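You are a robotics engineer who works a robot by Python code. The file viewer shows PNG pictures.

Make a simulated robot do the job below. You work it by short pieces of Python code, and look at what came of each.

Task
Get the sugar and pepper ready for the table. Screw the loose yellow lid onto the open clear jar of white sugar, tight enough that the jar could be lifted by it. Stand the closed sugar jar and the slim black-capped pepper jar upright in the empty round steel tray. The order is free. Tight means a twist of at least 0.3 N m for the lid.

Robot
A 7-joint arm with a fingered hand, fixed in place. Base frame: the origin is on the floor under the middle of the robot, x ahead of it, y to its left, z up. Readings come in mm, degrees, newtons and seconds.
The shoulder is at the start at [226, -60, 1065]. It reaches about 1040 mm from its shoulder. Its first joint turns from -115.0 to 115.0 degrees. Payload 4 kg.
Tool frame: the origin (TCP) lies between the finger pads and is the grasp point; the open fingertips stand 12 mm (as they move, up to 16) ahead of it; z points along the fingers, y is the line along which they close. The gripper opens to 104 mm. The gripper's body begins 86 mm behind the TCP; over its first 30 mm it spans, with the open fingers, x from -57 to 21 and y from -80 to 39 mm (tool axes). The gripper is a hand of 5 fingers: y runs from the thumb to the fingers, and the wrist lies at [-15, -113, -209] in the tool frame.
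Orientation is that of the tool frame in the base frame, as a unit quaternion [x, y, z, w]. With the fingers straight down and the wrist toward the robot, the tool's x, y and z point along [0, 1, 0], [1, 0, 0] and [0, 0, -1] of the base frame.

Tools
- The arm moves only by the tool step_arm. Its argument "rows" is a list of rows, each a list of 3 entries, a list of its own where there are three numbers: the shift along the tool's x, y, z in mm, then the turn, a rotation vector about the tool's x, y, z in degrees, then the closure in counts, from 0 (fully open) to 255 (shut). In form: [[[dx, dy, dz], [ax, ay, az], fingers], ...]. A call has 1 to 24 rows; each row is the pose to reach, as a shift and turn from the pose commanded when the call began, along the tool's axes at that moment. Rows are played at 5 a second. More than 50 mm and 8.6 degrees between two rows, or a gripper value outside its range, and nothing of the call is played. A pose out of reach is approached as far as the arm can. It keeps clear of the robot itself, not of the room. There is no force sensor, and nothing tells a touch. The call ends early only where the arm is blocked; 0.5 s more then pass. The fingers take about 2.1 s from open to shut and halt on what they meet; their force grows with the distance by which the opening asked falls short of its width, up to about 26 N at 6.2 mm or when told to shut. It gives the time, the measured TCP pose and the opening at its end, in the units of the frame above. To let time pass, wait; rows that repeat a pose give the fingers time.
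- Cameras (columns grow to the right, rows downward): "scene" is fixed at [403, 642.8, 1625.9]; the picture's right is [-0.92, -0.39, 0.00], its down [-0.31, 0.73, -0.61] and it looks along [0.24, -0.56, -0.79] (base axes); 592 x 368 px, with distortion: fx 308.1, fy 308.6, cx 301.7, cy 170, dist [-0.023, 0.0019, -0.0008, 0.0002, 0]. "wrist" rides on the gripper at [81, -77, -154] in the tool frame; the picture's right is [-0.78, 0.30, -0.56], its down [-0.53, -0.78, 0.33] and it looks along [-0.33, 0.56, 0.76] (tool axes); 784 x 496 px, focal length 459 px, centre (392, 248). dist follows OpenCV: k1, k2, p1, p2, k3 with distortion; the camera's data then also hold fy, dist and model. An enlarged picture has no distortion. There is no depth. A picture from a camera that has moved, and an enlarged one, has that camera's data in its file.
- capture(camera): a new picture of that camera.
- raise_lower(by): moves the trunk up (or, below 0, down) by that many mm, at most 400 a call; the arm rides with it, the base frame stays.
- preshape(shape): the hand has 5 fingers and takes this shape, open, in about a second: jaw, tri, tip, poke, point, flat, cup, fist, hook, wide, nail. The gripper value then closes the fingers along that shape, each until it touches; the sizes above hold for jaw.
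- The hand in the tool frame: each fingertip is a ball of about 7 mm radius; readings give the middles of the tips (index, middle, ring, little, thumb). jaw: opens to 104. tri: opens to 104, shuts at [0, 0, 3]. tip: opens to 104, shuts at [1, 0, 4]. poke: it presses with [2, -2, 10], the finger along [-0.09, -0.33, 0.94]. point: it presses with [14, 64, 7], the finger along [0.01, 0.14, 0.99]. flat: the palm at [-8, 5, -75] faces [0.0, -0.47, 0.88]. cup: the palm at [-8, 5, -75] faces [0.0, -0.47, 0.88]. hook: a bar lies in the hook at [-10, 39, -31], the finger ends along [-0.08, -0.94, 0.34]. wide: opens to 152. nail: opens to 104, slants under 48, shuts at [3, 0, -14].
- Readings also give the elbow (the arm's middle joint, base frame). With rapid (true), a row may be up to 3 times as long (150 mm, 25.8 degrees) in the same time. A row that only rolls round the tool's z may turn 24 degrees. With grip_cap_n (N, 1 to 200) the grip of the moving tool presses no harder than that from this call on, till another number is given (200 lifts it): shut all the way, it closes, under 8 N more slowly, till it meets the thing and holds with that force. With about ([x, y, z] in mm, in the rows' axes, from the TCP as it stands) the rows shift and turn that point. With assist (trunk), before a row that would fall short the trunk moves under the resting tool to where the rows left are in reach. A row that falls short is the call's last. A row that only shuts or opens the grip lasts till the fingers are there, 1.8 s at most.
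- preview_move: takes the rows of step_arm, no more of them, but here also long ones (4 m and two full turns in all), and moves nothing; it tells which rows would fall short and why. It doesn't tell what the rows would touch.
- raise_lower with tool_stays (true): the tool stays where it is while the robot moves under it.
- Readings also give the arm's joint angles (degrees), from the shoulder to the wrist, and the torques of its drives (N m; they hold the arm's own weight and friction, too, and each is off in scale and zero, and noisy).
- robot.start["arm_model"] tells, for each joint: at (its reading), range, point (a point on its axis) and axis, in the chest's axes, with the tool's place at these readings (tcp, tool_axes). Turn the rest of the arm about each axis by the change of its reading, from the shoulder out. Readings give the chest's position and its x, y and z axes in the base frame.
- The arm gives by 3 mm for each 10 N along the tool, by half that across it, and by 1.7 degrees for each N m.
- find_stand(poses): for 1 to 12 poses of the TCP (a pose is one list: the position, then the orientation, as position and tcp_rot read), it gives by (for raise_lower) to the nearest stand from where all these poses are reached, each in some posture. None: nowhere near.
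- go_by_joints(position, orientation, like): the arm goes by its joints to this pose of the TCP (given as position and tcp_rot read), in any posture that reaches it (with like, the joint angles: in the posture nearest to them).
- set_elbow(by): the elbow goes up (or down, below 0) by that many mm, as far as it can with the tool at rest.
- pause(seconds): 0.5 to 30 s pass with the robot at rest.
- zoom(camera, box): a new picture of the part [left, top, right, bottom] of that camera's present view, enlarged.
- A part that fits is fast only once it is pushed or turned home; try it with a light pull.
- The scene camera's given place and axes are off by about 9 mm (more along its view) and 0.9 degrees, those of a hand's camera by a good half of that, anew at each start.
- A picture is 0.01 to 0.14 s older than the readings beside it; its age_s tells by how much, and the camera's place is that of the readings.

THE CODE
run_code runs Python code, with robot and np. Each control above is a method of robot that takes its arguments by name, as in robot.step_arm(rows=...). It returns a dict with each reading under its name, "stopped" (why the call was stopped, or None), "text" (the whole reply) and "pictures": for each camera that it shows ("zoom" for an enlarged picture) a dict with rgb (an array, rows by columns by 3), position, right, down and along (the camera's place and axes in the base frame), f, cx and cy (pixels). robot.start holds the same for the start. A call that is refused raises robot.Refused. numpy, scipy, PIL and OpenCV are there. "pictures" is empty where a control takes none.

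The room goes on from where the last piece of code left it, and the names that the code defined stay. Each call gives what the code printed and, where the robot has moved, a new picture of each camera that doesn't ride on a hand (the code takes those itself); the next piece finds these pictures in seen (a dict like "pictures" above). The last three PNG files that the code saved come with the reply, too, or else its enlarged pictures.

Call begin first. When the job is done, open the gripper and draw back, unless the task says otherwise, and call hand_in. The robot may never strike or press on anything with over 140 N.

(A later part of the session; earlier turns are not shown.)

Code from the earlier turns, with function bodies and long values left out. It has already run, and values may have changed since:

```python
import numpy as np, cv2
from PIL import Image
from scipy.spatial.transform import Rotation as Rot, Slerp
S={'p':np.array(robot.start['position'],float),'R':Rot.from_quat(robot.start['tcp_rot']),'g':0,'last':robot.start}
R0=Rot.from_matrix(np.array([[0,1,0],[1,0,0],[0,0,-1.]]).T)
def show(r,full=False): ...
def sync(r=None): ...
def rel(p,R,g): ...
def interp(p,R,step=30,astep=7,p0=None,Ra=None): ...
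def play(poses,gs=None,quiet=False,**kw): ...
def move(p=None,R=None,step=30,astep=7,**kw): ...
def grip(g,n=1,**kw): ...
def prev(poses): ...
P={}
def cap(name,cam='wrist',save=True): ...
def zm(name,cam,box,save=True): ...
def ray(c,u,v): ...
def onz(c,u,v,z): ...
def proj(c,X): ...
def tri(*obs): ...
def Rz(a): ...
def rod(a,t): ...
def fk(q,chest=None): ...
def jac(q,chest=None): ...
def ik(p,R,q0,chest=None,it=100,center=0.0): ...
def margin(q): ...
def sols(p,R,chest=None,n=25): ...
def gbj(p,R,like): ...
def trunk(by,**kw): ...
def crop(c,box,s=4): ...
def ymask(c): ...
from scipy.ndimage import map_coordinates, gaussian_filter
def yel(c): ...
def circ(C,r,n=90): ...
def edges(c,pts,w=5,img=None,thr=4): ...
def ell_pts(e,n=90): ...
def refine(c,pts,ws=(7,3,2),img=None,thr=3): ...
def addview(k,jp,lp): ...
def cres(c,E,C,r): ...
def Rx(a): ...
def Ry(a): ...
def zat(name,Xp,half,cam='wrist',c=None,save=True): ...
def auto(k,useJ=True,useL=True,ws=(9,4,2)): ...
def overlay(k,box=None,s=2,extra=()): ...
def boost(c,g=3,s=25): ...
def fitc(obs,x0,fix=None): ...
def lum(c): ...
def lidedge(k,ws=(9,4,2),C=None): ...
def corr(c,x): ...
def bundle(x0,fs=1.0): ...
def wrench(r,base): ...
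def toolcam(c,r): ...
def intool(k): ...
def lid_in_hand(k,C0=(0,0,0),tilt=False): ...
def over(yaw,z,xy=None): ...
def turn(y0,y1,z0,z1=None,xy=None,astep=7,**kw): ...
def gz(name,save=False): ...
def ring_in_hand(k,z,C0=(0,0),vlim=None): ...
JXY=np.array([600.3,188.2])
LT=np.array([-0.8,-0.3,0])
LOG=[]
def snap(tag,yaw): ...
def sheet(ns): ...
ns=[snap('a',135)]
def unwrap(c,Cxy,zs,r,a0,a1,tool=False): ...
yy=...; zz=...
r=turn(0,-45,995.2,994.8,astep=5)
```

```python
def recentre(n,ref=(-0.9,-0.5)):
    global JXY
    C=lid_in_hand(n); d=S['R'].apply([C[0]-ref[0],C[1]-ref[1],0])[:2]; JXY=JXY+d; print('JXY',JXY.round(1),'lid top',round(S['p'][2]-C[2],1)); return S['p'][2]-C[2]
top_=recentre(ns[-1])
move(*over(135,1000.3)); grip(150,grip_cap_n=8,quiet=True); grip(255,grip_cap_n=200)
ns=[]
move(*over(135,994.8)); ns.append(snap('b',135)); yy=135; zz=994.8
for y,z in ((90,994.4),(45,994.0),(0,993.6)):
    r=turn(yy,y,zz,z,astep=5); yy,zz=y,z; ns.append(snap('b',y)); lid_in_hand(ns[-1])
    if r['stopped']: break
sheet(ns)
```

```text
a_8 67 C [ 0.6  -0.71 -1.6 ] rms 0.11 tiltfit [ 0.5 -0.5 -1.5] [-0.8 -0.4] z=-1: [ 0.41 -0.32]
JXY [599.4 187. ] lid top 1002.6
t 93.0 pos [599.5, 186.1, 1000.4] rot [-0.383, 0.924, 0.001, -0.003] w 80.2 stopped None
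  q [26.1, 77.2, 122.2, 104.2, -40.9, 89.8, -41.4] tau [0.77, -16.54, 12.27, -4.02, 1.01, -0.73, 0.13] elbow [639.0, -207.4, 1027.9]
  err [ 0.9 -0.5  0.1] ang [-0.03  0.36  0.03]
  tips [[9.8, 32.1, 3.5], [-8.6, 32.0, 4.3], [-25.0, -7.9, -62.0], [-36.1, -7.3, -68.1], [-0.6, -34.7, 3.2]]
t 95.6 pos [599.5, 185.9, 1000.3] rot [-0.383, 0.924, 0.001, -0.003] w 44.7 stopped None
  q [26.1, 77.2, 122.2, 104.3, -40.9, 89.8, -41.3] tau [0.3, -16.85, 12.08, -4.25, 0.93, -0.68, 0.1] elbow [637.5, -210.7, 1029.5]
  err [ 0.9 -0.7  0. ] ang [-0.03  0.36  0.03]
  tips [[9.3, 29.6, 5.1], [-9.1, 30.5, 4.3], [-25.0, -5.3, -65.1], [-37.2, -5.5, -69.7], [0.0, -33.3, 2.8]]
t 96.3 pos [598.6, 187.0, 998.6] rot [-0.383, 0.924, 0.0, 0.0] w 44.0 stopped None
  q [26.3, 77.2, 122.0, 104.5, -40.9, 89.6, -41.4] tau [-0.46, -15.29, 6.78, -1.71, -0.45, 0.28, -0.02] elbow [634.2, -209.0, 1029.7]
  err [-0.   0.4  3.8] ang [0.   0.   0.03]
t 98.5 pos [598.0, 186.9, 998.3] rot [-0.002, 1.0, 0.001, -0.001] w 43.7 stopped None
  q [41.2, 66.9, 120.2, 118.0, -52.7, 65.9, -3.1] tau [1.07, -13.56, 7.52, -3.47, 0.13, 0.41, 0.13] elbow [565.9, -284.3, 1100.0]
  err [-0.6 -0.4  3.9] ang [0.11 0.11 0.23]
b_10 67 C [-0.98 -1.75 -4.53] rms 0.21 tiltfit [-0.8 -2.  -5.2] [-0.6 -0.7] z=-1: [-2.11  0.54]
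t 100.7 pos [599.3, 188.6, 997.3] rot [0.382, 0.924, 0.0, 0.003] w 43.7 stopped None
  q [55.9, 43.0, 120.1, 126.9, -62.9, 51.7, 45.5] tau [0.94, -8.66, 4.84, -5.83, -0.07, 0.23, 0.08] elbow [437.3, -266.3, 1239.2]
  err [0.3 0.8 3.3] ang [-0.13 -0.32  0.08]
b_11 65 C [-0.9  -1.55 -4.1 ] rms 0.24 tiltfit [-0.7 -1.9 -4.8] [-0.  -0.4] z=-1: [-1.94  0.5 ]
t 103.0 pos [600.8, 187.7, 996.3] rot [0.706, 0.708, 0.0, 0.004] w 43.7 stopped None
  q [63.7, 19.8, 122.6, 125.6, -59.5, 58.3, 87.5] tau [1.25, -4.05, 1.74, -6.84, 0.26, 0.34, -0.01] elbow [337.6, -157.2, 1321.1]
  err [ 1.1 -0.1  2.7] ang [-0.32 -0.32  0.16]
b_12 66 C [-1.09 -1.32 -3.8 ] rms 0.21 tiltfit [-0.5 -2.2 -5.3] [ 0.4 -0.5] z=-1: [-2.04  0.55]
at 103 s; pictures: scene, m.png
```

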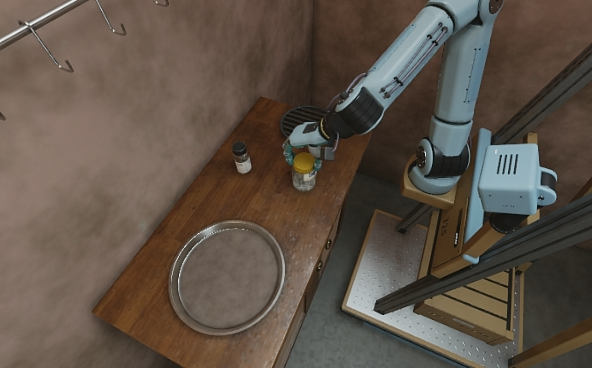

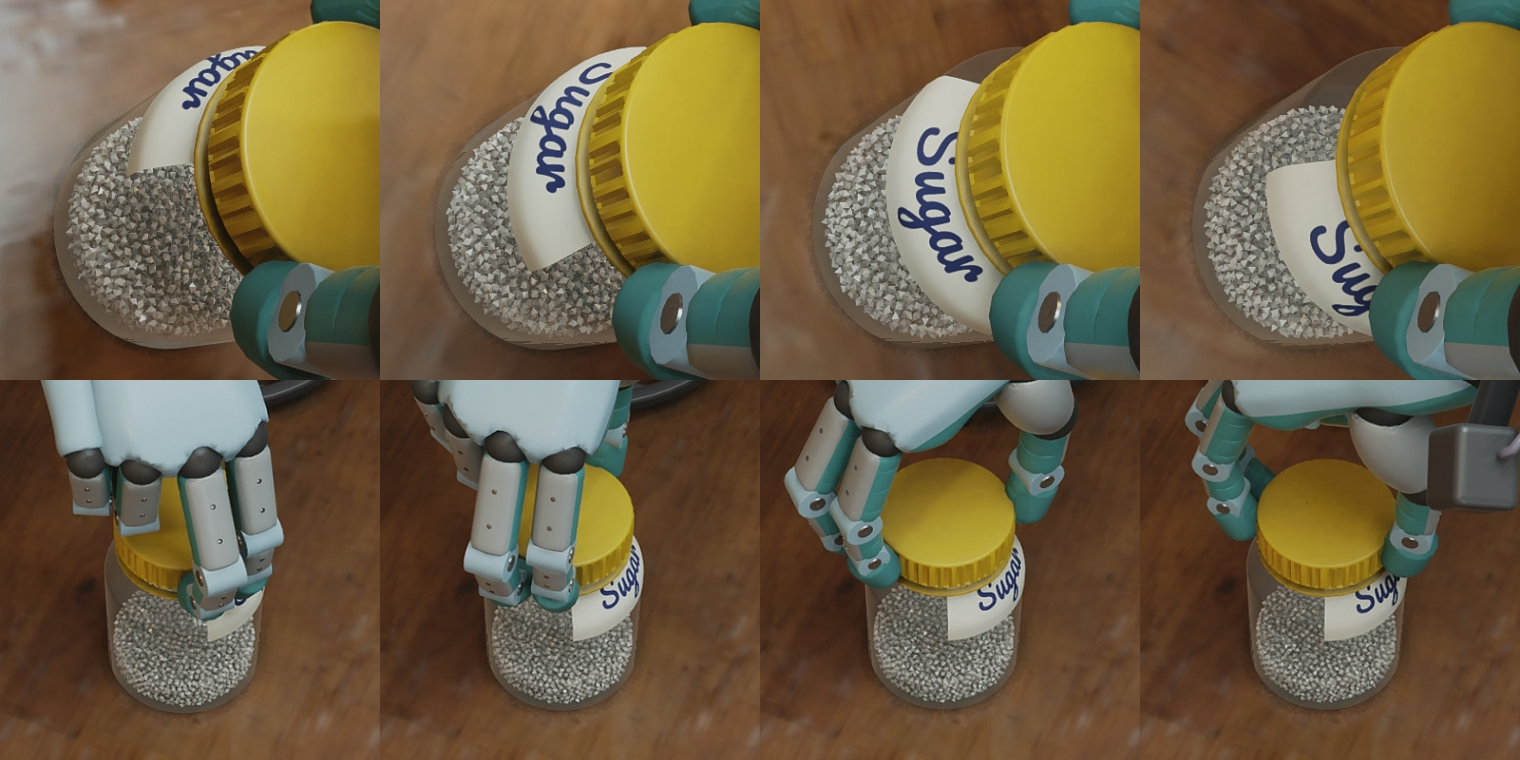

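```python
move(*over(0,992.3)); ns=[snap('b',0)]
r=turn(0,-45,992.3,991.8,astep=5); ns.append(snap('b',-45)); lid_in_hand(ns[-1]); print(r['fingertips'])
move(*over(-45,996.0)); grip(60,quiet=True)
turn(-45,135,999)
ns.append(snap('b',135)); top_=recentre(ns[-1])
sheet(ns[-3:])
```

```text
t 103.4 pos [600.8, 187.9, 996.1] rot [0.707, 0.708, 0.0, 0.004] w 43.7 stopped None
  q [63.7, 19.7, 122.6, 125.6, -59.5, 58.3, 87.6] tau [-0.12, -3.74, 1.47, -6.1, 0.63, 0.0, 0.09] elbow [337.7, -155.1, 1322.7]
  err [1.1 0.1 3.8] ang [-0.32 -0.32  0.08]
t 105.5 pos [600.3, 187.5, 996.6] rot [0.922, 0.386, 0.001, 0.001] w 43.7 stopped None
  q [64.9, -3.8, 113.6, 114.9, -36.1, 70.0, 107.8] tau [1.58, 1.85, -1.66, -5.88, 0.75, 0.25, 0.08] elbow [266.9, -3.2, 1334.4]
  err [0.1 0.2 4.8] ang [-0.06 -0.15  0.43]
b_14 65 C [-1.16 -1.75 -4.81] rms 0.24 tiltfit [-0.8 -2.2 -5.7] [-0.1 -0.5] z=-1: [-2.45  0.77]
[[9.3, 29.6, 5.1], [-9.0, 31.4, 2.6], [-24.9, -4.9, -66.1], [-37.2, -4.6, -70.6], [-0.3, -33.4, 2.9]]
t 106.1 pos [600.0, 187.8, 997.5] rot [0.923, 0.384, 0.0, 0.001] w 43.9 stopped None
  q [64.7, -3.7, 113.4, 114.8, -36.0, 70.5, 108.0] tau [-0.94, 1.39, -1.28, -10.53, -0.19, 0.22, 0.11] elbow [266.9, -3.2, 1334.4]
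  err [-0.2  0.5  1.5] ang [-0.11 -0.04  0.18]
  tips [[8.6, 47.3, 3.9], [-9.2, 46.3, 3.9], [-25.1, -6.3, -56.0], [-36.4, -7.6, -61.7], [-0.5, -47.5, 3.6]]
t 114.3 pos [598.2, 187.1, 998.9] rot [-0.383, 0.924, 0.0, 0.0] w 79.4 stopped None
  q [25.9, 77.7, 122.5, 104.6, -41.6, 90.1, -41.0] tau [0.04, -16.81, 12.04, -4.35, 0.85, -0.51, 0.0] elbow [638.4, -208.5, 1022.2]
  err [-0.4  0.5 -0.1] ang [0.   0.   0.03]
b_15 68 C [ 1.64 -0.72 -2.45] rms 0.15 tiltfit [ 1.4 -0.2 -1.7] [-0.5  0.1] z=-1: [1.2  0.21]
JXY [597.7 185. ] lid top 1001.5
at 114 s; pictures: scene, m.png
```

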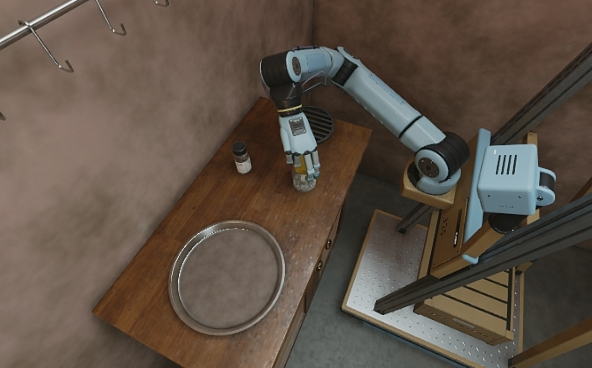

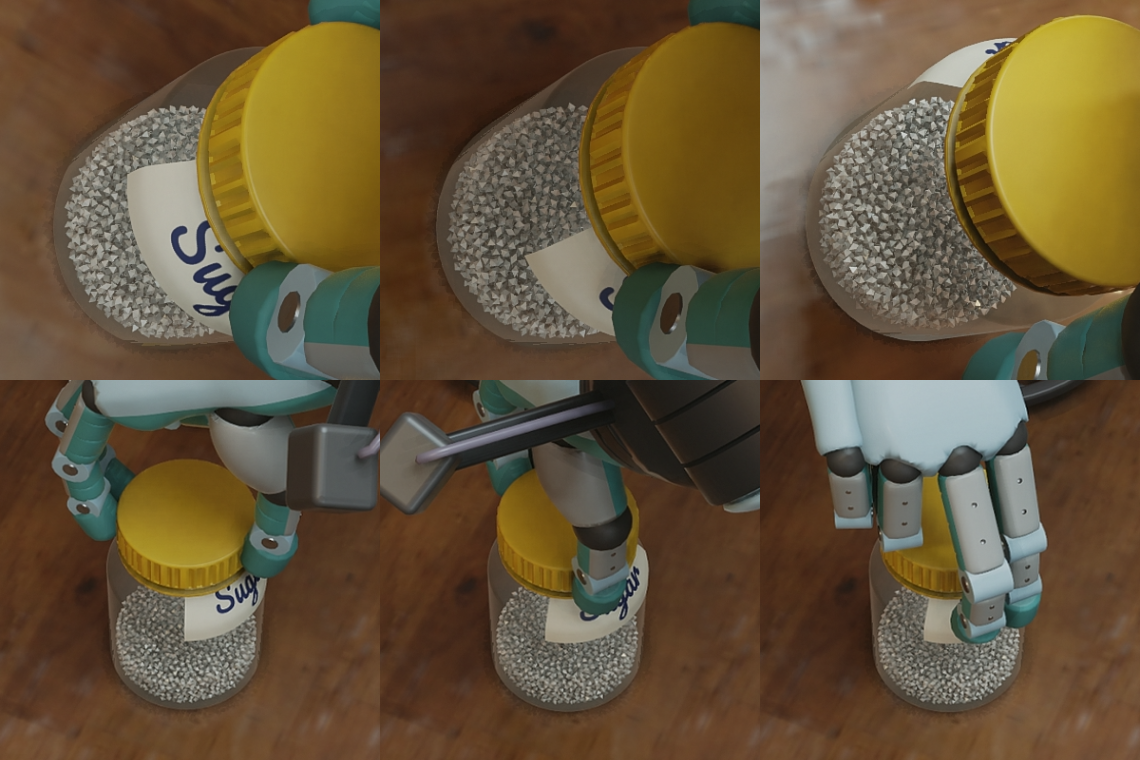

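```python
def scam(k):
    c=dict(P[k]); c['position']=c['position']+np.array([3.3,12.2,0]); return c
def rprof(Z): return np.interp(Z,[900,962,968,973,978,982],[33,33,32,29.5,26,25.5])
ims=[]
for n,yaw,z,r in LOG:
    u=unwrap(scam('s'+n),[599,187],np.arange(1003,935,-0.5),lambda Z:np.where(Z>982,29.3,rprof(Z)),30,200)
    u=u.copy(); cv2.putText(u,'%s %d'%(n,yaw),(5,130),0,0.6,(255,255,255),1); ims.append(u)
Image.fromarray(np.hstack([np.vstack(ims[:8]),np.vstack(ims[8:16])])).save('m.png')
```

```text
at 114 s; pictures: m.png
```

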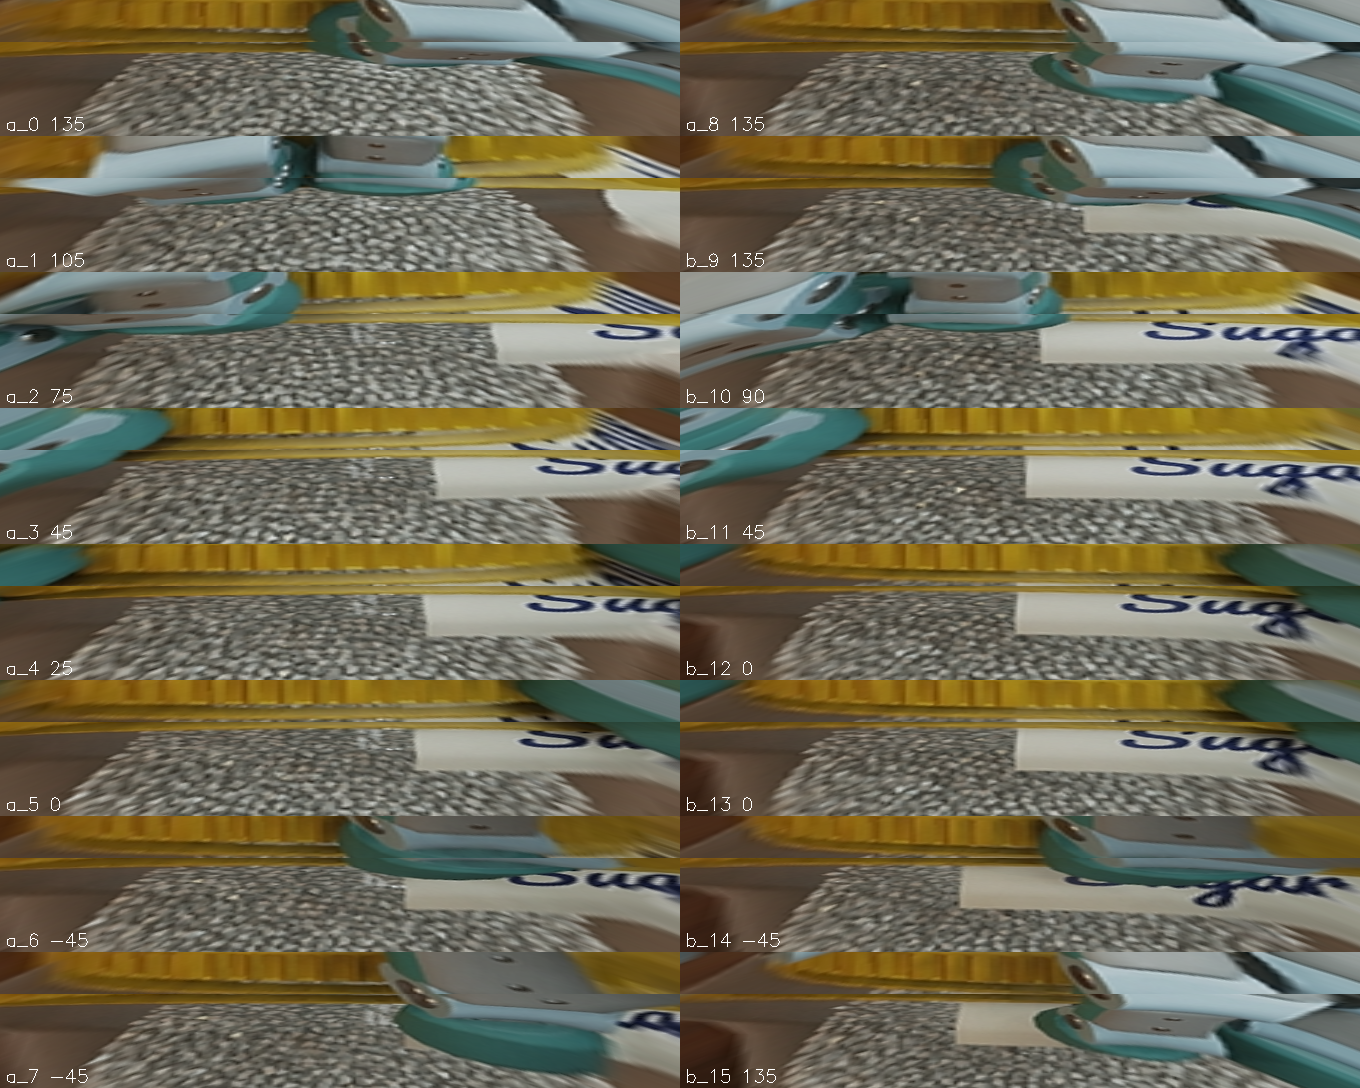

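```python
def avgtau(n=5):
    rs=[robot.step_arm(rows=[[[0,0,0],[0,0,0],int(S['g'])]]) for _ in range(n)]; r=dict(rs[-1]); S['last']=rs[-1]
    r['joint torques']=np.mean([x['joint torques'] for x in rs],0).round(2); return r
move(*over(135,1000.5)); grip(150,grip_cap_n=8,quiet=True); grip(255,grip_cap_n=200)
b=avgtau(); print(b['joint torques']); ns=[snap('c',135)]; lid_in_hand(ns[-1])
for z in (995,992,989):
    move(*over(135,z),quiet=True); r=avgtau(4); print(z,r['position'],r['joint torques'],wrench(r,b).round(2),r['gripper_width'],r['fingertips'][0],r['fingertips'][1],r['fingertips'][4])
    ns.append(snap('c',135)); C=lid_in_hand(ns[-1])
    if C[2]<-6.5: break
sheet(ns)
```

```text
t 115.0 pos [597.2, 184.9, 1000.4] rot [-0.383, 0.924, 0.0, 0.0] w 79.4 stopped None
  q [26.2, 77.6, 122.7, 104.7, -41.3, 90.1, -40.9] tau [0.15, -16.6, 12.55, -5.1, 0.98, -0.56, 0.03] elbow [638.6, -211.6, 1027.0]
  err [ 0.2  0.2 -0.1] ang [0.   0.   0.03]
  tips [[9.4, 32.5, 3.2], [-8.5, 33.2, 3.7], [-25.9, -6.6, -60.0], [-35.5, -6.8, -66.4], [-0.4, -33.5, 3.2]]
t 117.6 pos [597.2, 184.9, 1000.2] rot [-0.383, 0.924, 0.0, 0.0] w 43.9 stopped None
  q [26.2, 77.6, 122.7, 104.7, -41.3, 90.1, -40.9] tau [0.24, -16.79, 12.35, -4.81, 1.0, -0.74, 0.08] elbow [638.6, -211.6, 1027.0]
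  err [ 0.2  0.2 -0.3] ang [0.   0.   0.03]
  tips [[9.6, 30.7, 4.4], [-8.7, 31.1, 4.2], [-24.8, -4.6, -64.8], [-36.4, -5.9, -70.8], [-0.1, -31.0, 2.5]]
[  0.49 -16.7   12.56  -4.64   0.93  -0.72   0.1 ]
c_16 66 C [-1.1  -0.37 -1.02] rms 0.21 tiltfit [-0.7 -1.  -2.2] [-0.5 -0.9] z=-1: [-1.11 -0.36]
995 [595.5, 185.9, 999.0] [ -0.35 -15.32   7.46  -1.92  -0.1   -0.06  -0.05] [ 1.26 -2.64 12.52  0.61  0.37  0.19] 43.6 [9.6, 30.7, 4.4] [-8.7, 31.1, 4.2] [-0.1, -31.0, 2.5]
c_17 66 C [-1.2  -0.67 -1.92] rms 0.14 tiltfit [-1.2 -0.6 -2. ] [-0.4 -0.2] z=-1: [-1.5  -0.07]
992 [595.3, 185.6, 998.8] [  0.2  -14.58   5.55  -1.07  -0.51   0.5   -0.07] [ 1.28 -1.63 17.31  0.71  0.46  0.33] 43.6 [9.6, 30.7, 4.4] [-8.7, 31.1, 4.2] [-0.1, -31.0, 2.5]
c_18 66 C [-1.49 -0.7  -2.29] rms 0.12 tiltfit [-1.6 -0.6 -2.2] [-0.4 -0.2] z=-1: [-1.92  0.15]
989 [595.0, 186.0, 998.4] [ -0.7  -14.04   2.71   1.04  -0.9    0.86  -0.2 ] [ 3.46 -3.34 24.66  1.07  0.82  0.43] 43.9 [8.9, 29.6, 3.4] [-9.6, 32.5, 2.8] [-0.5, -33.3, 2.9]
c_19 65 C [-1.68 -1.08 -2.8 ] rms 0.1 tiltfit [-1.9 -0.8 -2.4] [-0.4 -0. ] z=-1: [-2.27  0.08]
at 124 s; pictures: scene, m.png
```

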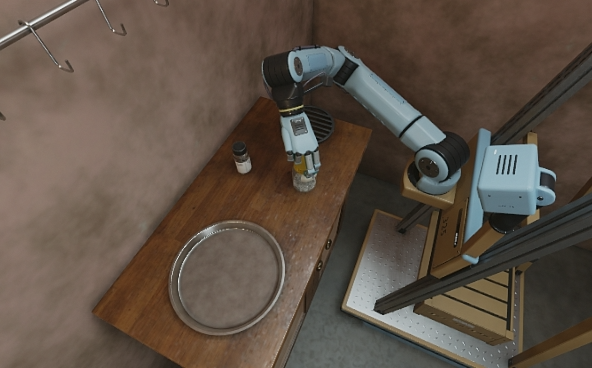

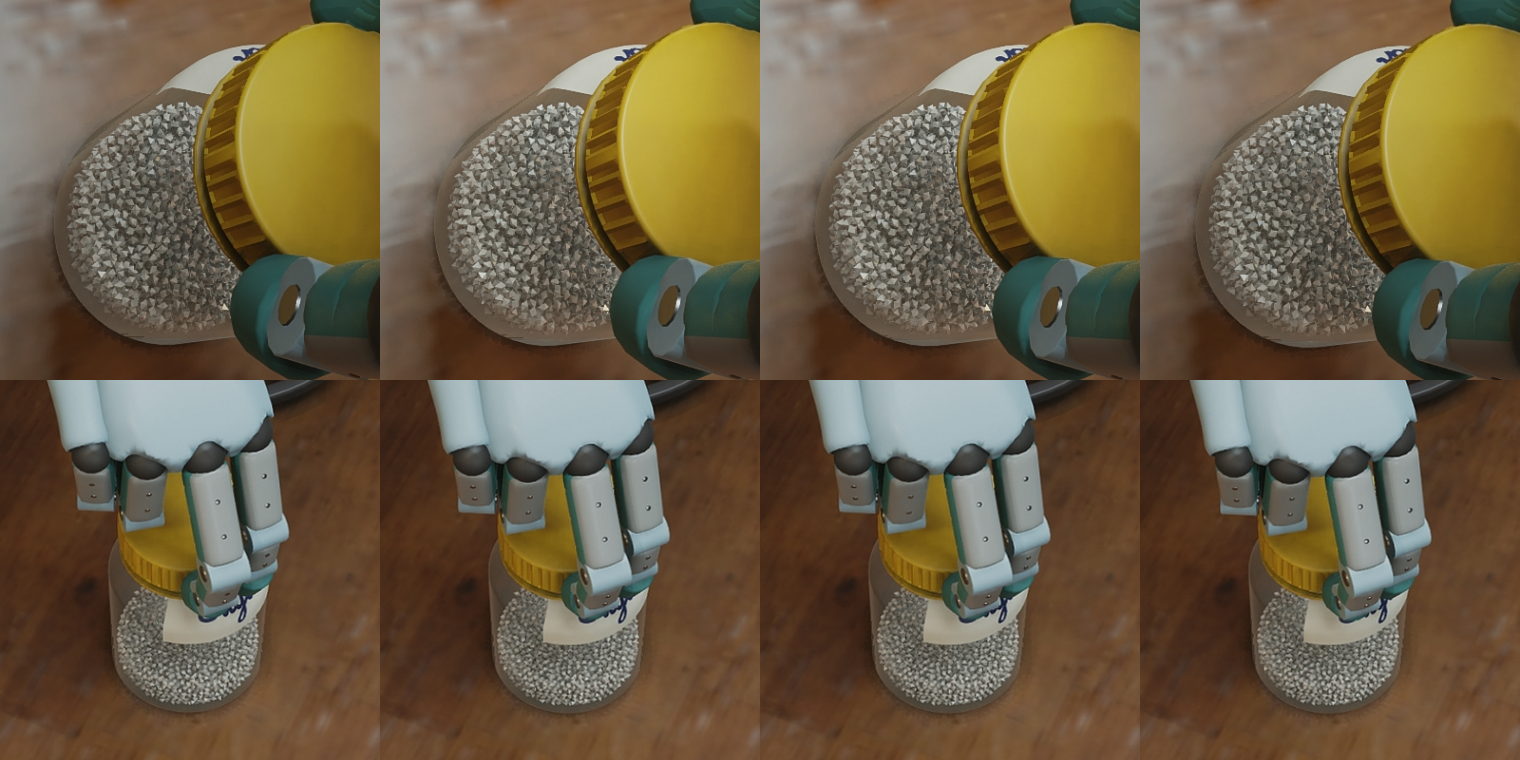

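```python
def strips(ns,xy=None):
    xy=JXY-[1.2,1.0] if xy is None else xy; ims=[]
    for n in ns:
        e=[l for l in LOG if l[0]==n][0]
        u=unwrap(scam('s'+n),xy,np.arange(1003,945,-0.5),lambda Z:np.where(Z>982,29.3,rprof(Z)),30,200).copy()
        # wrist: jar and lid about the tool axis
        zt=e[3]['position'][2]; c=intool(n)
        v=unwrap(c,[-1.2,-0.6],zt-np.arange(1003,945,-0.5),lambda Z:np.where(zt-Z>982,29.3,rprof(zt-Z)),-100,60).copy()
        cv2.putText(u,'%s %d'%(n,e[1]),(5,110),0,0.6,(255,255,255),1); ims.append(np.hstack([u,v]))
    Image.fromarray(np.vstack(ims)).save('m2.png')
ns=[ns[-1]]; yy=135; zz=989
for y in (120,105,90,70):
    r=turn(yy,y,zz,zz,astep=4); yy=y; r=avgtau(3); print('   tau',r['joint torques']); ns.append(snap('c',y)); C=lid_in_hand(ns[-1])
    if r['stopped'] or C[2]<-6.5: break
sheet(ns[1:]); strips(ns)
```

```text
t 125.3 pos [596.7, 184.6, 998.0] rot [-0.265, 0.964, -0.001, 0.001] w 43.9 stopped None
  q [31.2, 74.9, 122.0, 109.2, -44.2, 81.6, -30.2] tau [1.63, -13.71, 1.54, -0.8, -2.2, 1.4, -0.1] elbow [617.6, -240.8, 1038.4]
  err [-0.2 -0.3  9. ] ang [-0.08 -0.14  0.74]
   tau [  1.82 -13.35   1.67  -0.97  -2.12   1.43  -0.1 ]
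c_20 50 C [  8.57 -17.59 -26.73] rms 0.37 tiltfit [ 0.4 -4.4 -4.1] [-5.4 11.1] z=-1: [-0.51 -0.19]
at 126 s; pictures: scene, m.png, m2.png
```

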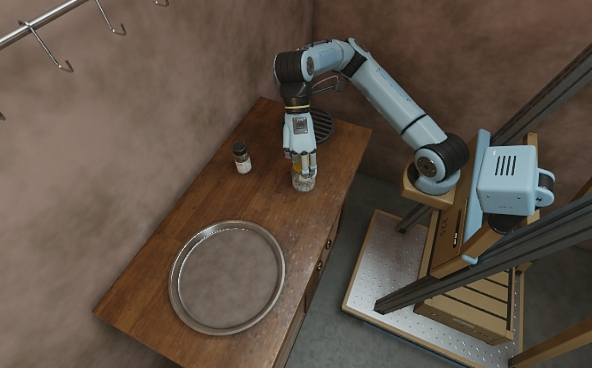

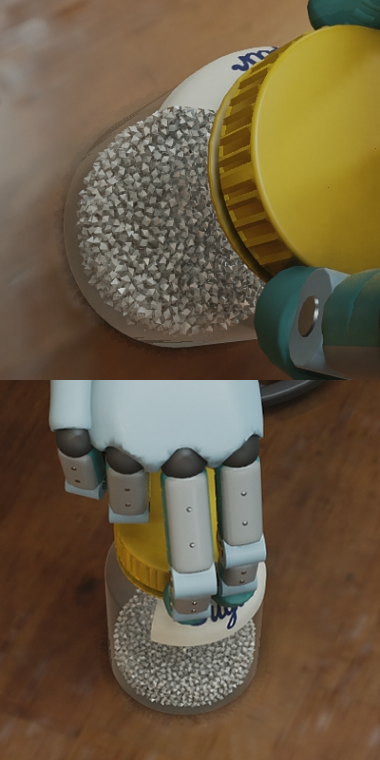

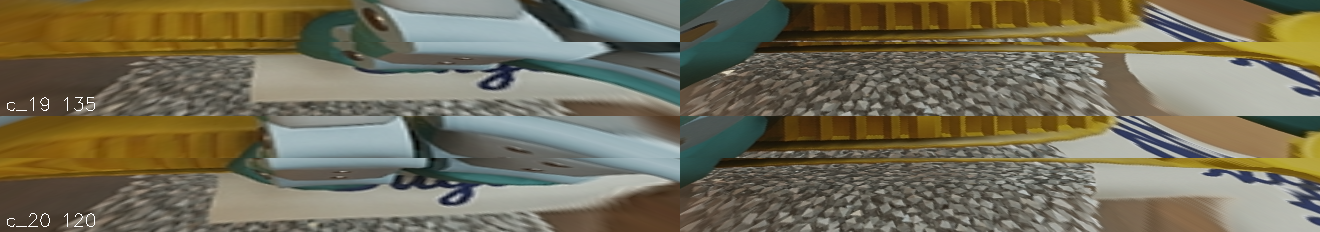

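```python
print(S['last']['text'])
lid_in_hand(ns[-1],C0=(-4,0,-3)); lid_in_hand(ns[-1],C0=(-4,-1,-4))
Image.fromarray(np.vstack([P[ns[0]]['rgb'],P[ns[1]]['rgb']])).save('m.png')
Image.fromarray(np.hstack([P['s'+ns[0]]['rgb'],P['s'+ns[1]]['rgb']])).save('m2.png')
```

```text
t: 126.1
position: [596.7, 184.6, 998.0]
tcp_rot: [-0.264, 0.965, 0.001, 0.002]
gripper_width: 43.9
shape: tri
fingertips: [[8.9, 29.6, 3.4], [-8.8, 32.9, 3.0], [-24.8, -4.6, -64.8], [-36.4, -5.9, -70.8], [-5.4, -32.1, 3.5]]
joint angles: [31.3, 74.9, 122.1, 109.3, -44.2, 81.5, -30.1]
joint torques: [1.45, -13.59, 1.62, -0.85, -2.07, 1.49, -0.09]
elbow: [615.0, -239.1, 1041.5]
joints allow a turn about the tool's z of: [230.0, -130.0]
trunk travel left (down, up): [-446.0, 464.0]
chest position: [255.6, -0.0, 909.2]
chest axes: [[1.0, 0.0, -0.0006], [0.0, 1.0, 0.0004], [0.0006, -0.0004, 1.0]]
c_20 65 C [-3.38 -0.47 -3.59] rms 0.15 tiltfit [-3.1 -0.9 -4.4] [-0.4 -0.6] z=-1: [-4.26  1.22]
c_20 65 C [-3.37 -0.48 -3.62] rms 0.15 tiltfit [-3.1 -0.9 -4.4] [-0.4 -0.6] z=-1: [-4.26  1.22]
at 126 s; pictures: m.png, m2.png
```

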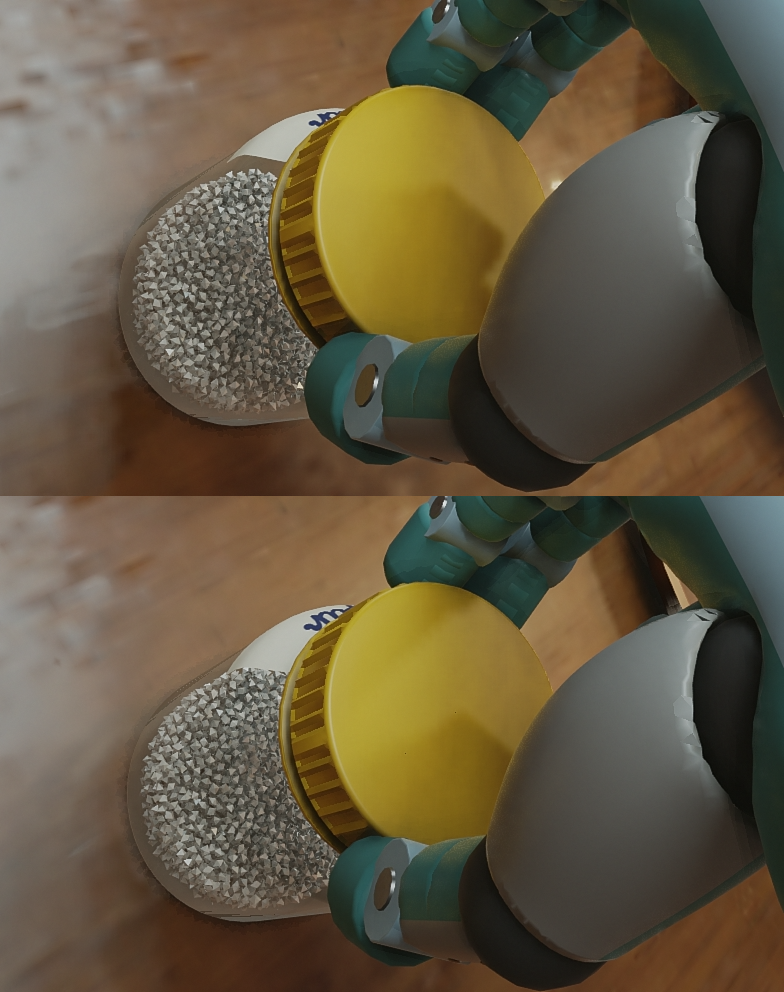

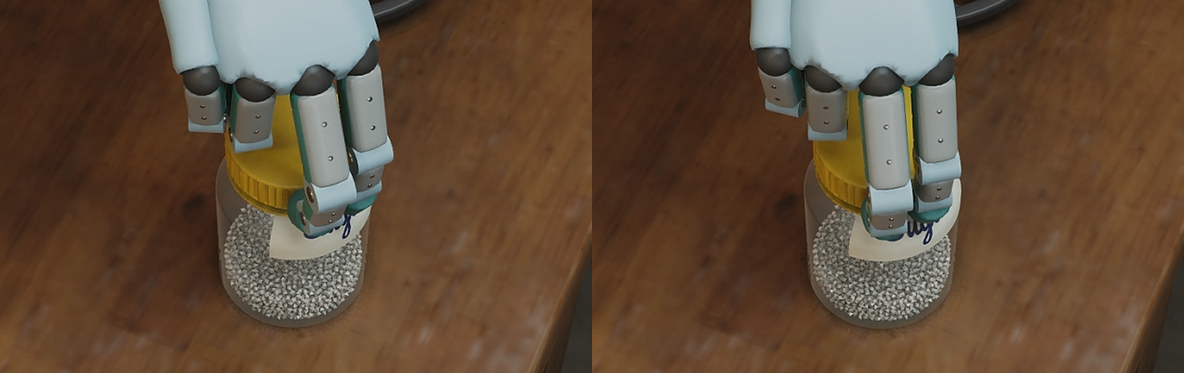

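```python
LC={}
def lidfit(n,quiet=True):
    import io,contextlib
    best=None
    for C0 in ((-1,-0.5,-2),(-4,-0.5,-3),(-7,0,-4)):
        with contextlib.redirect_stdout(io.StringIO()) as f: C=lid_in_hand(n,C0)
        t=f.getvalue().split(); cnt=int(t[1]); rms=float(t[t.index('rms')+1]); sc=rms+0.05*(67-cnt)
        if best is None or sc<best[0]: best=(sc,C)
    LC[n]=best[1]; return best[1]
def wun(n,a0=-100,a1=60):
    C=LC[n] if n in LC else lidfit(n); c=intool(n); d=np.arange(0,50,0.25)
    prof=lambda Z:np.where(Z-C[2]<14.5,29.3,np.where(Z-C[2]<21.5,28.7,rprof(1001.3-(Z-C[2]))))
    return unwrap(c,C[:2],C[2]+d,prof,a0,a1)
def ribphase(n,N=36):
    u=wun(n).astype(float)[16:44,:,:2].mean((0,2)); an=np.arange(-100,60,0.25); u=u-gaussian_filter(u,25)
    w_=np.exp(-((an+22)/25)**2); return np.degrees(np.angle((u*w_*np.exp(1j*N*np.radians(an))).sum()))/N
Image.fromarray(np.vstack([np.hstack([wun(a),wun(b)]) for a,b in (('b_11','b_12'),('b_14','c_16'),('c_19','c_20'))])).save('m.png')
u=wun('c_20').astype(float)[16:44,:,:2].mean((0,2)); an=np.arange(-100,60,0.25); u=u-gaussian_filter(u,25); w_=np.exp(-((an+22)/25)**2)
print([(N,int(abs((u*w_*np.exp(1j*N*np.radians(an))).sum()))) for N in range(26,56,2)])
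for n in ('b_9','b_10','b_11','b_12','b_14','c_16','c_19','c_20'): print(n,lidfit(n).round(1),round(ribphase(n),2))
```

```text
Traceback (most recent call last):
  File "code38", line 18, in <module>
    Image.fromarray(np.vstack([np.hstack([wun(a),wun(b)]) for a,b in (('b_11','b_12'),('b_14','c_16'),('c_19','c_20'))])).save('m.png')
                                                 ~~~^^^
  File "code38", line 12, in wun
    C=LC[n] if n in LC else lidfit(n); c=intool(n); d=np.arange(0,50,0.25)
                            ~~~~~~^^^
  File "code38", line 7, in lidfit
    with contextlib.redirect_stdout(io.StringIO()) as f: C=lid_in_hand(n,C0)
                                                           ~~~~~~~~~~~^^^^^^
  File "code24", line 16, in lid_in_hand
    u=(E[:,0]-c['cx'])/sc+392; v=(E[:,1]-c['cy'])/sc+248
       ~^^^^^
IndexError: too many indices for array: array is 1-dimensional, but 2 were indexed
at 126 s; pictures: none, as the robot has not moved
```

```python
def lidfit(n):
    import io,contextlib
    best=None
    for C0 in ((-1,-0.5,-2),(-4,-0.5,-3),(-7,0,-4)):
        try:
            with contextlib.redirect_stdout(io.StringIO()) as f: C=lid_in_hand(n,C0)
        except Exception: continue
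        t=f.getvalue().split(); cnt=int(t[1]); rms=float(t[t.index('rms')+1]); sc=rms+0.05*(67-cnt)
        if best is None or sc<best[0]: best=(sc,C)
    LC[n]=best[1]; return best[1]
Image.fromarray(np.vstack([np.hstack([wun(a),wun(b)]) for a,b in (('b_11','b_12'),('b_14','c_16'),('c_19','c_20'))])).save('m.png')
u=wun('c_20').astype(float)[16:44,:,:2].mean((0,2)); an=np.arange(-100,60,0.25); u=u-gaussian_filter(u,25); w_=np.exp(-((an+22)/25)**2)
print([(N,int(abs((u*w_*np.exp(1j*N*np.radians(an))).sum()))) for N in range(26,56,2)])
for n in ('b_9','b_10','b_11','b_12','b_14','c_16','c_19','c_20'): print(n,lidfit(n).round(1),round(ribphase(n),2))
```

```text
[(26, 247), (28, 189), (30, 182), (32, 167), (34, 183), (36, 449), (38, 858), (40, 1155), (42, 1060), (44, 609), (46, 132), (48, 157), (50, 168), (52, 99), (54, 145)]
b_9 [-1.  -1.2 -4.1] 1.89
b_10 [-1.  -1.7 -4.5] 0.18
b_11 [-1.  -1.4 -3.8] 1.09
b_12 [-1.1 -1.3 -3.8] -4.92
b_14 [-1.2 -1.7 -4.7] -3.74
c_16 [-1.1 -0.3 -1. ] 2.09
c_19 [-1.7 -1.1 -2.8] 1.37
c_20 [-3.4 -0.5 -3.6] 4.42
at 126 s; pictures: m.png
```

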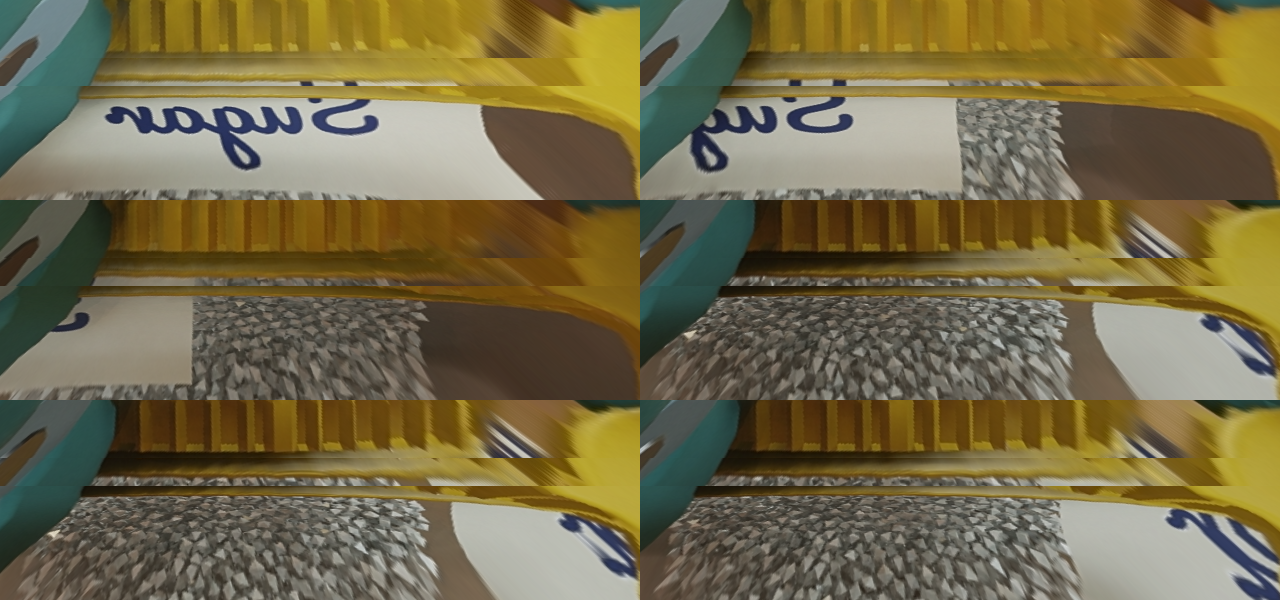

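```python
def reaxis(C):
    global LT,JXY
    LT=np.array([C[0],C[1],0]); JXY=(S['p']+S['R'].apply(LT))[:2]
def lag(r): return (Rot.from_quat(r['tcp_rot'])*S['R'].inv()).as_rotvec(degrees=True)
def line(r): print(np.round(np.array(r['position'])-S['p'],1),'lag',lag(r).round(2),'tau',r['joint torques'][4:],'tips',r['fingertips'][0],r['fingertips'][1],r['fingertips'][4],r['stopped'] or '')
reaxis([-3.2,-0.3]); print(JXY)
zz=986; r=move(*over(120,zz),quiet=True); line(r); ns=['c_20']
for y in (117,114,111,108,105):
    r=move(*over(y,zz),quiet=True); yy=y; print(y,end=' '); line(r)
    if r['stopped'] or r['fingertips'][4][0]<-10 or r['position'][2]<994.5: break
ns.append(snap('c',yy)); print(lidfit(ns[-1]))
Image.fromarray(np.vstack([wun(n) for n in ns])).resize((1280,800)).save('m2.png'); sheet(ns)
```

```text
[599.82256128 186.24120032]
[-0.5 -0.3 11.7] lag [ 0.17 -0.19  0.6 ] tau [-1.99, 1.57, -0.09] tips [8.7, 29.8, 2.4] [-8.8, 32.9, 3.0] [-5.4, -32.1, 3.5] 
117 [-2.4  0.4 11.3] lag [ 0.22 -0.42  0.54] tau [-2.46, 1.59, -0.07] tips [9.1, 29.5, 3.6] [-8.8, 32.9, 3.0] [-5.6, -32.0, 1.9] 
114 [-2.5  0.8 11.2] lag [0.11 0.02 0.49] tau [-2.48, 1.66, -0.1] tips [9.1, 29.5, 3.6] [-8.4, 32.6, 3.0] [-5.6, -32.0, 1.9] 
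111 [-0.7  0.7 11.8] lag [ 0.27 -0.18  0.79] tau [-2.27, 1.79, -0.06] tips [9.1, 29.5, 3.6] [-8.4, 32.6, 3.0] [-5.9, -31.4, 1.6] 
108 [-2.5  0.2 11.1] lag [ 0.24 -0.08  0.76] tau [-2.28, 1.91, -0.06] tips [9.1, 29.5, 3.6] [-8.4, 32.6, 3.0] [-5.9, -31.4, 1.6] 
105 [-2.  -0.2 11.1] lag [ 0.4  -0.41  0.51] tau [-1.64, 2.06, 0.06] tips [9.1, 29.5, 3.6] [-8.4, 32.6, 3.0] [-5.9, -31.4, 1.6] 
[-4.88325522  0.15743939 -3.59779092]
at 129 s; pictures: scene, m2.png, m.png
```

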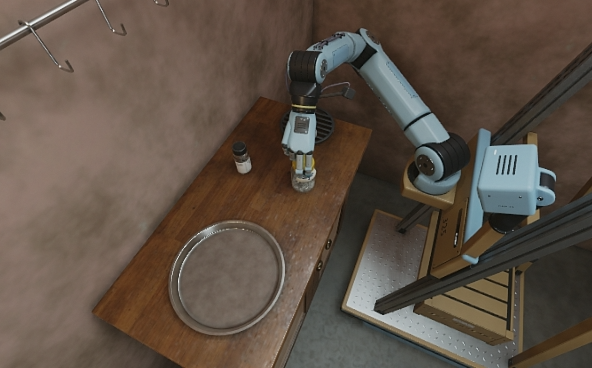

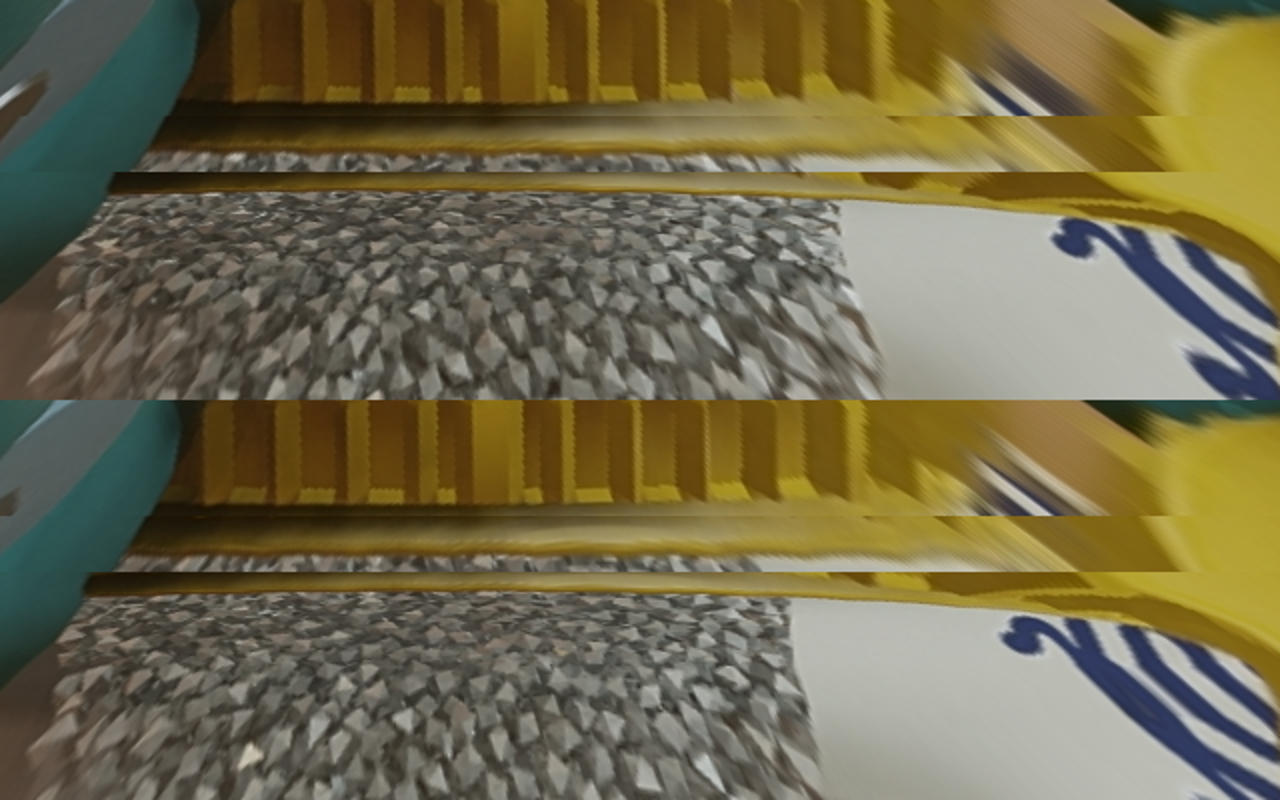

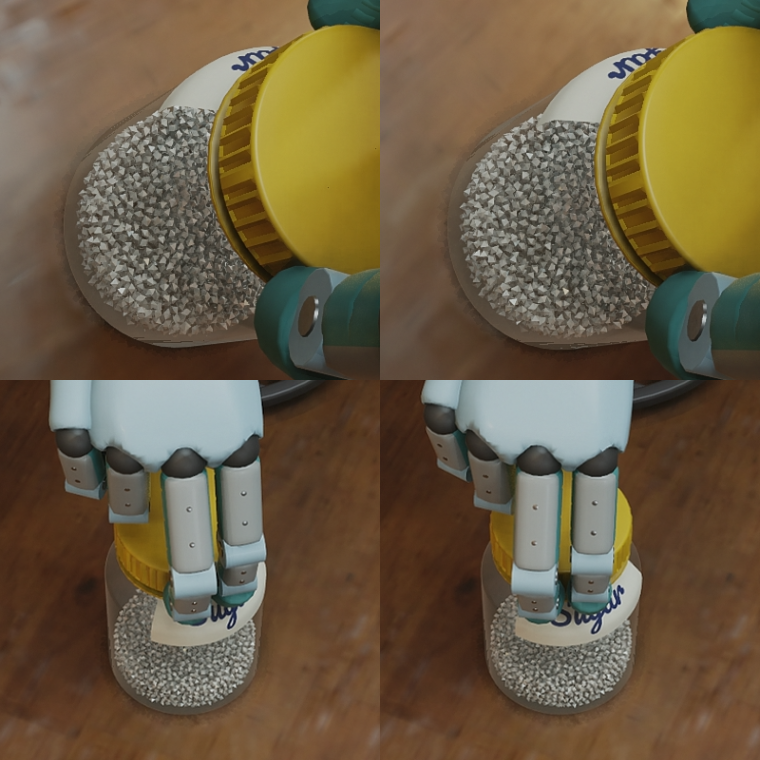

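```python
for n,y,z,r in LOG[16:]: print(n,y,z,(Rot.from_quat(r['tcp_rot'])*(Rz(y)*R0).inv()).as_rotvec(degrees=True).round(2))
move(*over(105,992),quiet=True); r=move(*over(105,998.5),quiet=True); line(r)
grip(60,quiet=True)
n=snap('d',105); C=lidfit(n); print(C)
JXY=(S['p']+S['R'].apply([C[0]+0.1,C[1]+0.2,0]))[:2]; LT=np.array([-0.8,-0.3,0]); print(JXY,'lid top',S['p'][2]-C[2])
move(*over(105,1001.5),quiet=True); turn(105,123,1001.5,quiet=True)
BASE={}
for y in list(range(120,104,-3))+list(range(95,69,-5))+list(range(66,20,-3)):
    r=move(*over(y,1001.5),quiet=True); BASE[y]=(lag(r),r['joint torques'],np.array(r['position'])-S['p'])
print('lag z',{y:round(v[0][2],2) for y,v in BASE.items()}); print('tau7',[v[1][6] for v in BASE.values()]); print('pos err',np.mean([v[2] for v in BASE.values()],0))
turn(21,66,1001.5); n=snap('d',66); C=lidfit(n); print(C); sheet([n])
```

```text
c_16 135 1000.5 [0.   0.   0.03]
c_17 135 995.0 [ 0.15 -0.06 -0.08]
c_18 135 992.0 [ 0.24 -0.27 -0.23]
c_19 135 989.0 [ 0.24 -0.27 -0.23]
c_20 120 989.0 [ 0.17 -0.19  0.6 ]
c_21 105 986.0 [ 0.4  -0.41  0.51]
[ 0.  -0.6  1.3] lag [-0.23 -0.03  0.06] tau [0.5, -0.7, 0.14] tips [8.8, 29.9, 4.2] [-8.9, 31.5, 3.2] [-3.0, -31.9, 2.9] 
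  tips [[9.8, 47.3, 3.8], [-8.7, 47.2, 3.8], [-25.2, -7.4, -55.3], [-36.3, -9.6, -61.9], [0.1, -47.7, 2.6]]
[-2.36337133 -1.9946755  -3.26198895]
[599.30469794 184.55503731] lid top 1001.7619889535661
lag z {120: np.float64(0.13), 117: np.float64(0.07), 114: np.float64(0.24), 111: np.float64(0.09), 108: np.float64(0.06), 105: np.float64(0.17), 95: np.float64(0.04), 90: np.float64(0.11), 85: np.float64(-0.04), 80: np.float64(0.24), 75: np.float64(0.07), 70: np.float64(0.3), 66: np.float64(0.1), 63: np.float64(0.29), 60: np.float64(0.2), 57: np.float64(0.26), 54: np.float64(0.11), 51: np.float64(-0.01), 48: np.float64(0.06), 45: np.float64(-0.03), 42: np.float64(0.1), 39: np.float64(0.18), 36: np.float64(0.1), 33: np.float64(0.13), 30: np.float64(0.1), 27: np.float64(0.33), 24: np.float64(0.08), 21: np.float64(0.19)}
tau7 [0.17, 0.14, 0.05, 0.04, 0.08, 0.1, 0.02, 0.11, 0.11, 0.11, 0.18, 0.16, 0.05, 0.05, 0.12, 0.05, 0.1, 0.1, 0.11, 0.1, 0.09, -0.02, 0.07, 0.1, 0.12, 0.1, 0.18, 0.11]
pos err [-0.65997829  0.01508419  0.39285714]
t 153.7 pos [598.5, 186.0, 1000.9] rot [0.206, 0.978, -0.001, 0.003] w 79.1 stopped None
  q [50.2, 54.3, 120.3, 123.2, -57.3, 56.5, 20.9] tau [1.25, -11.21, 10.72, -9.1, -0.2, -0.72, 0.04] elbow [495.4, -295.2, 1175.9]
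  err [-0.2  0.8 -0.6] ang [-0.18 -0.31  0.21]
[0.15907997 1.07720415 0.03724781]
at 154 s; pictures: scene, m.png
```

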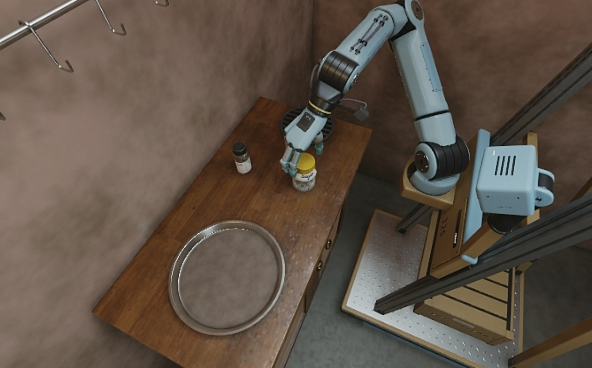

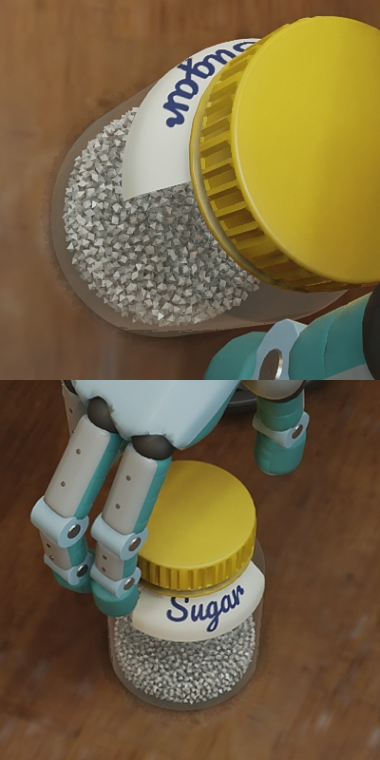

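```python
JXY=JXY+S['R'].apply([C[0]+0.9,C[1]+0.5,0])[:2]*0.8; print(JXY)
move(*over(66,1001.2),quiet=True); grip(150,grip_cap_n=8,quiet=True); grip(255,grip_cap_n=200)
b=avgtau(4); ns=[snap('e',66)]; print(lidfit(ns[-1]))
for z in (996,992,989,987,985,983.5,982):
    r=move(*over(66,z),quiet=True); zz=z; print(z,end=' '); line(r)
    if r['stopped'] or r['position'][2]<995: break
r=avgtau(4); print(wrench(r,b).round(2),r['joint torques']); b2=r
ns.append(snap('e',66)); print(lidfit(ns[-1])); sheet(ns)
```

```text
[599.04388916 186.05232877]
  tips [[8.7, 32.2, 3.7], [-8.7, 33.2, 4.2], [-24.3, -7.0, -61.3], [-35.8, -7.8, -67.2], [0.4, -33.8, 3.6]]
t 156.8 pos [597.8, 187.0, 1001.8] rot [0.207, 0.978, -0.001, 0.002] w 44.7 stopped None
  q [50.1, 54.1, 120.2, 123.2, -57.2, 56.3, 21.2] tau [0.25, -10.95, 10.12, -9.73, -0.35, -0.79, 0.06] elbow [492.0, -289.8, 1173.4]
  err [-0.6  0.3  0.6] ang [-0.16 -0.2   0.1 ]
  tips [[8.5, 31.1, 4.0], [-9.0, 31.8, 3.7], [-24.2, -4.9, -64.9], [-36.5, -5.9, -69.7], [-0.1, -32.9, 3.1]]
[-0.92551798 -1.50268645 -1.25973684]
996 [-0.9 -0.4  4.6] lag [-0.16 -0.2   0.1 ] tau [0.26, 0.12, 0.05] tips [8.5, 31.1, 4.0] [-9.0, 31.8, 3.7] [-0.1, -32.9, 3.1] 
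992 [-1.7  0.5  7.5] lag [-0.07 -0.34  0.1 ] tau [0.09, 0.98, -0.13] tips [8.5, 31.1, 4.0] [-9.0, 31.8, 3.7] [-0.1, -32.9, 3.1] 
989 [-1.6  0.7 10. ] lag [ 0.04 -0.36 -0.01] tau [0.21, 1.41, -0.16] tips [8.5, 31.1, 4.0] [-9.3, 31.8, 3.3] [-0.1, -32.9, 3.1] 
987 [-0.1 -0.3 12. ] lag [ 0.15 -0.38 -0.01] tau [0.41, 1.91, -0.25] tips [8.9, 30.3, 4.0] [-9.3, 31.8, 3.3] [-0.1, -32.9, 3.1] 
985 [-0.   0.  13.8] lag [ 0.15 -0.38 -0.01] tau [0.3, 2.03, -0.29] tips [8.9, 30.3, 4.0] [-8.5, 30.7, 2.9] [-0.1, -32.9, 3.1] 
983.5 [-1.5  1.3 14.1] lag [ 0.15 -0.38 -0.01] tau [0.66, 2.86, -0.38] tips [9.0, 29.7, 3.0] [-8.5, 30.7, 2.9] [-1.0, -32.7, 2.9] 
!!STOP t: 161.1
position: [597.0, 188.4, 997.3]
tcp_rot: [0.208, 0.978, 0.002, 0.003]
gripper_width: 45.8
shape: tri
fingertips: [[9.0, 29.7, 3.0], [-8.5, 30.7, 2.9], [-24.2, -4.9, -64.9], [-36.5, -5.9, -69.7], [-1.4, -34.6, 3.3]]
joint angles: [50.2, 53.9, 119.6, 123.7, -57.8, 55.1, 21.6]
joint torques: [-1.22, -10.99, -5.05, 5.22, 0.78, 2.69, -0.29]
elbow: [492.4, -291.2, 1175.9]
joints allow a turn about the tool's z of: [170.0, -180.0]
trunk travel left (down, up): [-446.0, 464.0]
chest position: [254.5, -2.1, 910.3]
chest axes: [[1.0, 0.0, -0.0002], [0.0, 1.0, 0.0008], [0.0002, -0.0008, 1.0]]
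982 [0. 0. 0.] lag [0. 0. 0.] tau [0.78, 2.69, -0.29] tips [9.0, 29.7, 3.0] [-8.5, 30.7, 2.9] [-1.4, -34.6, 3.3] 
[-0.19 -4.02 45.58 -0.33  0.39  0.43] [ -0.44 -10.72  -4.82   5.22   0.71   2.67  -0.36]
[-2.10014072 -1.58375643 -3.03137478]
at 162 s; pictures: scene, m.png
```

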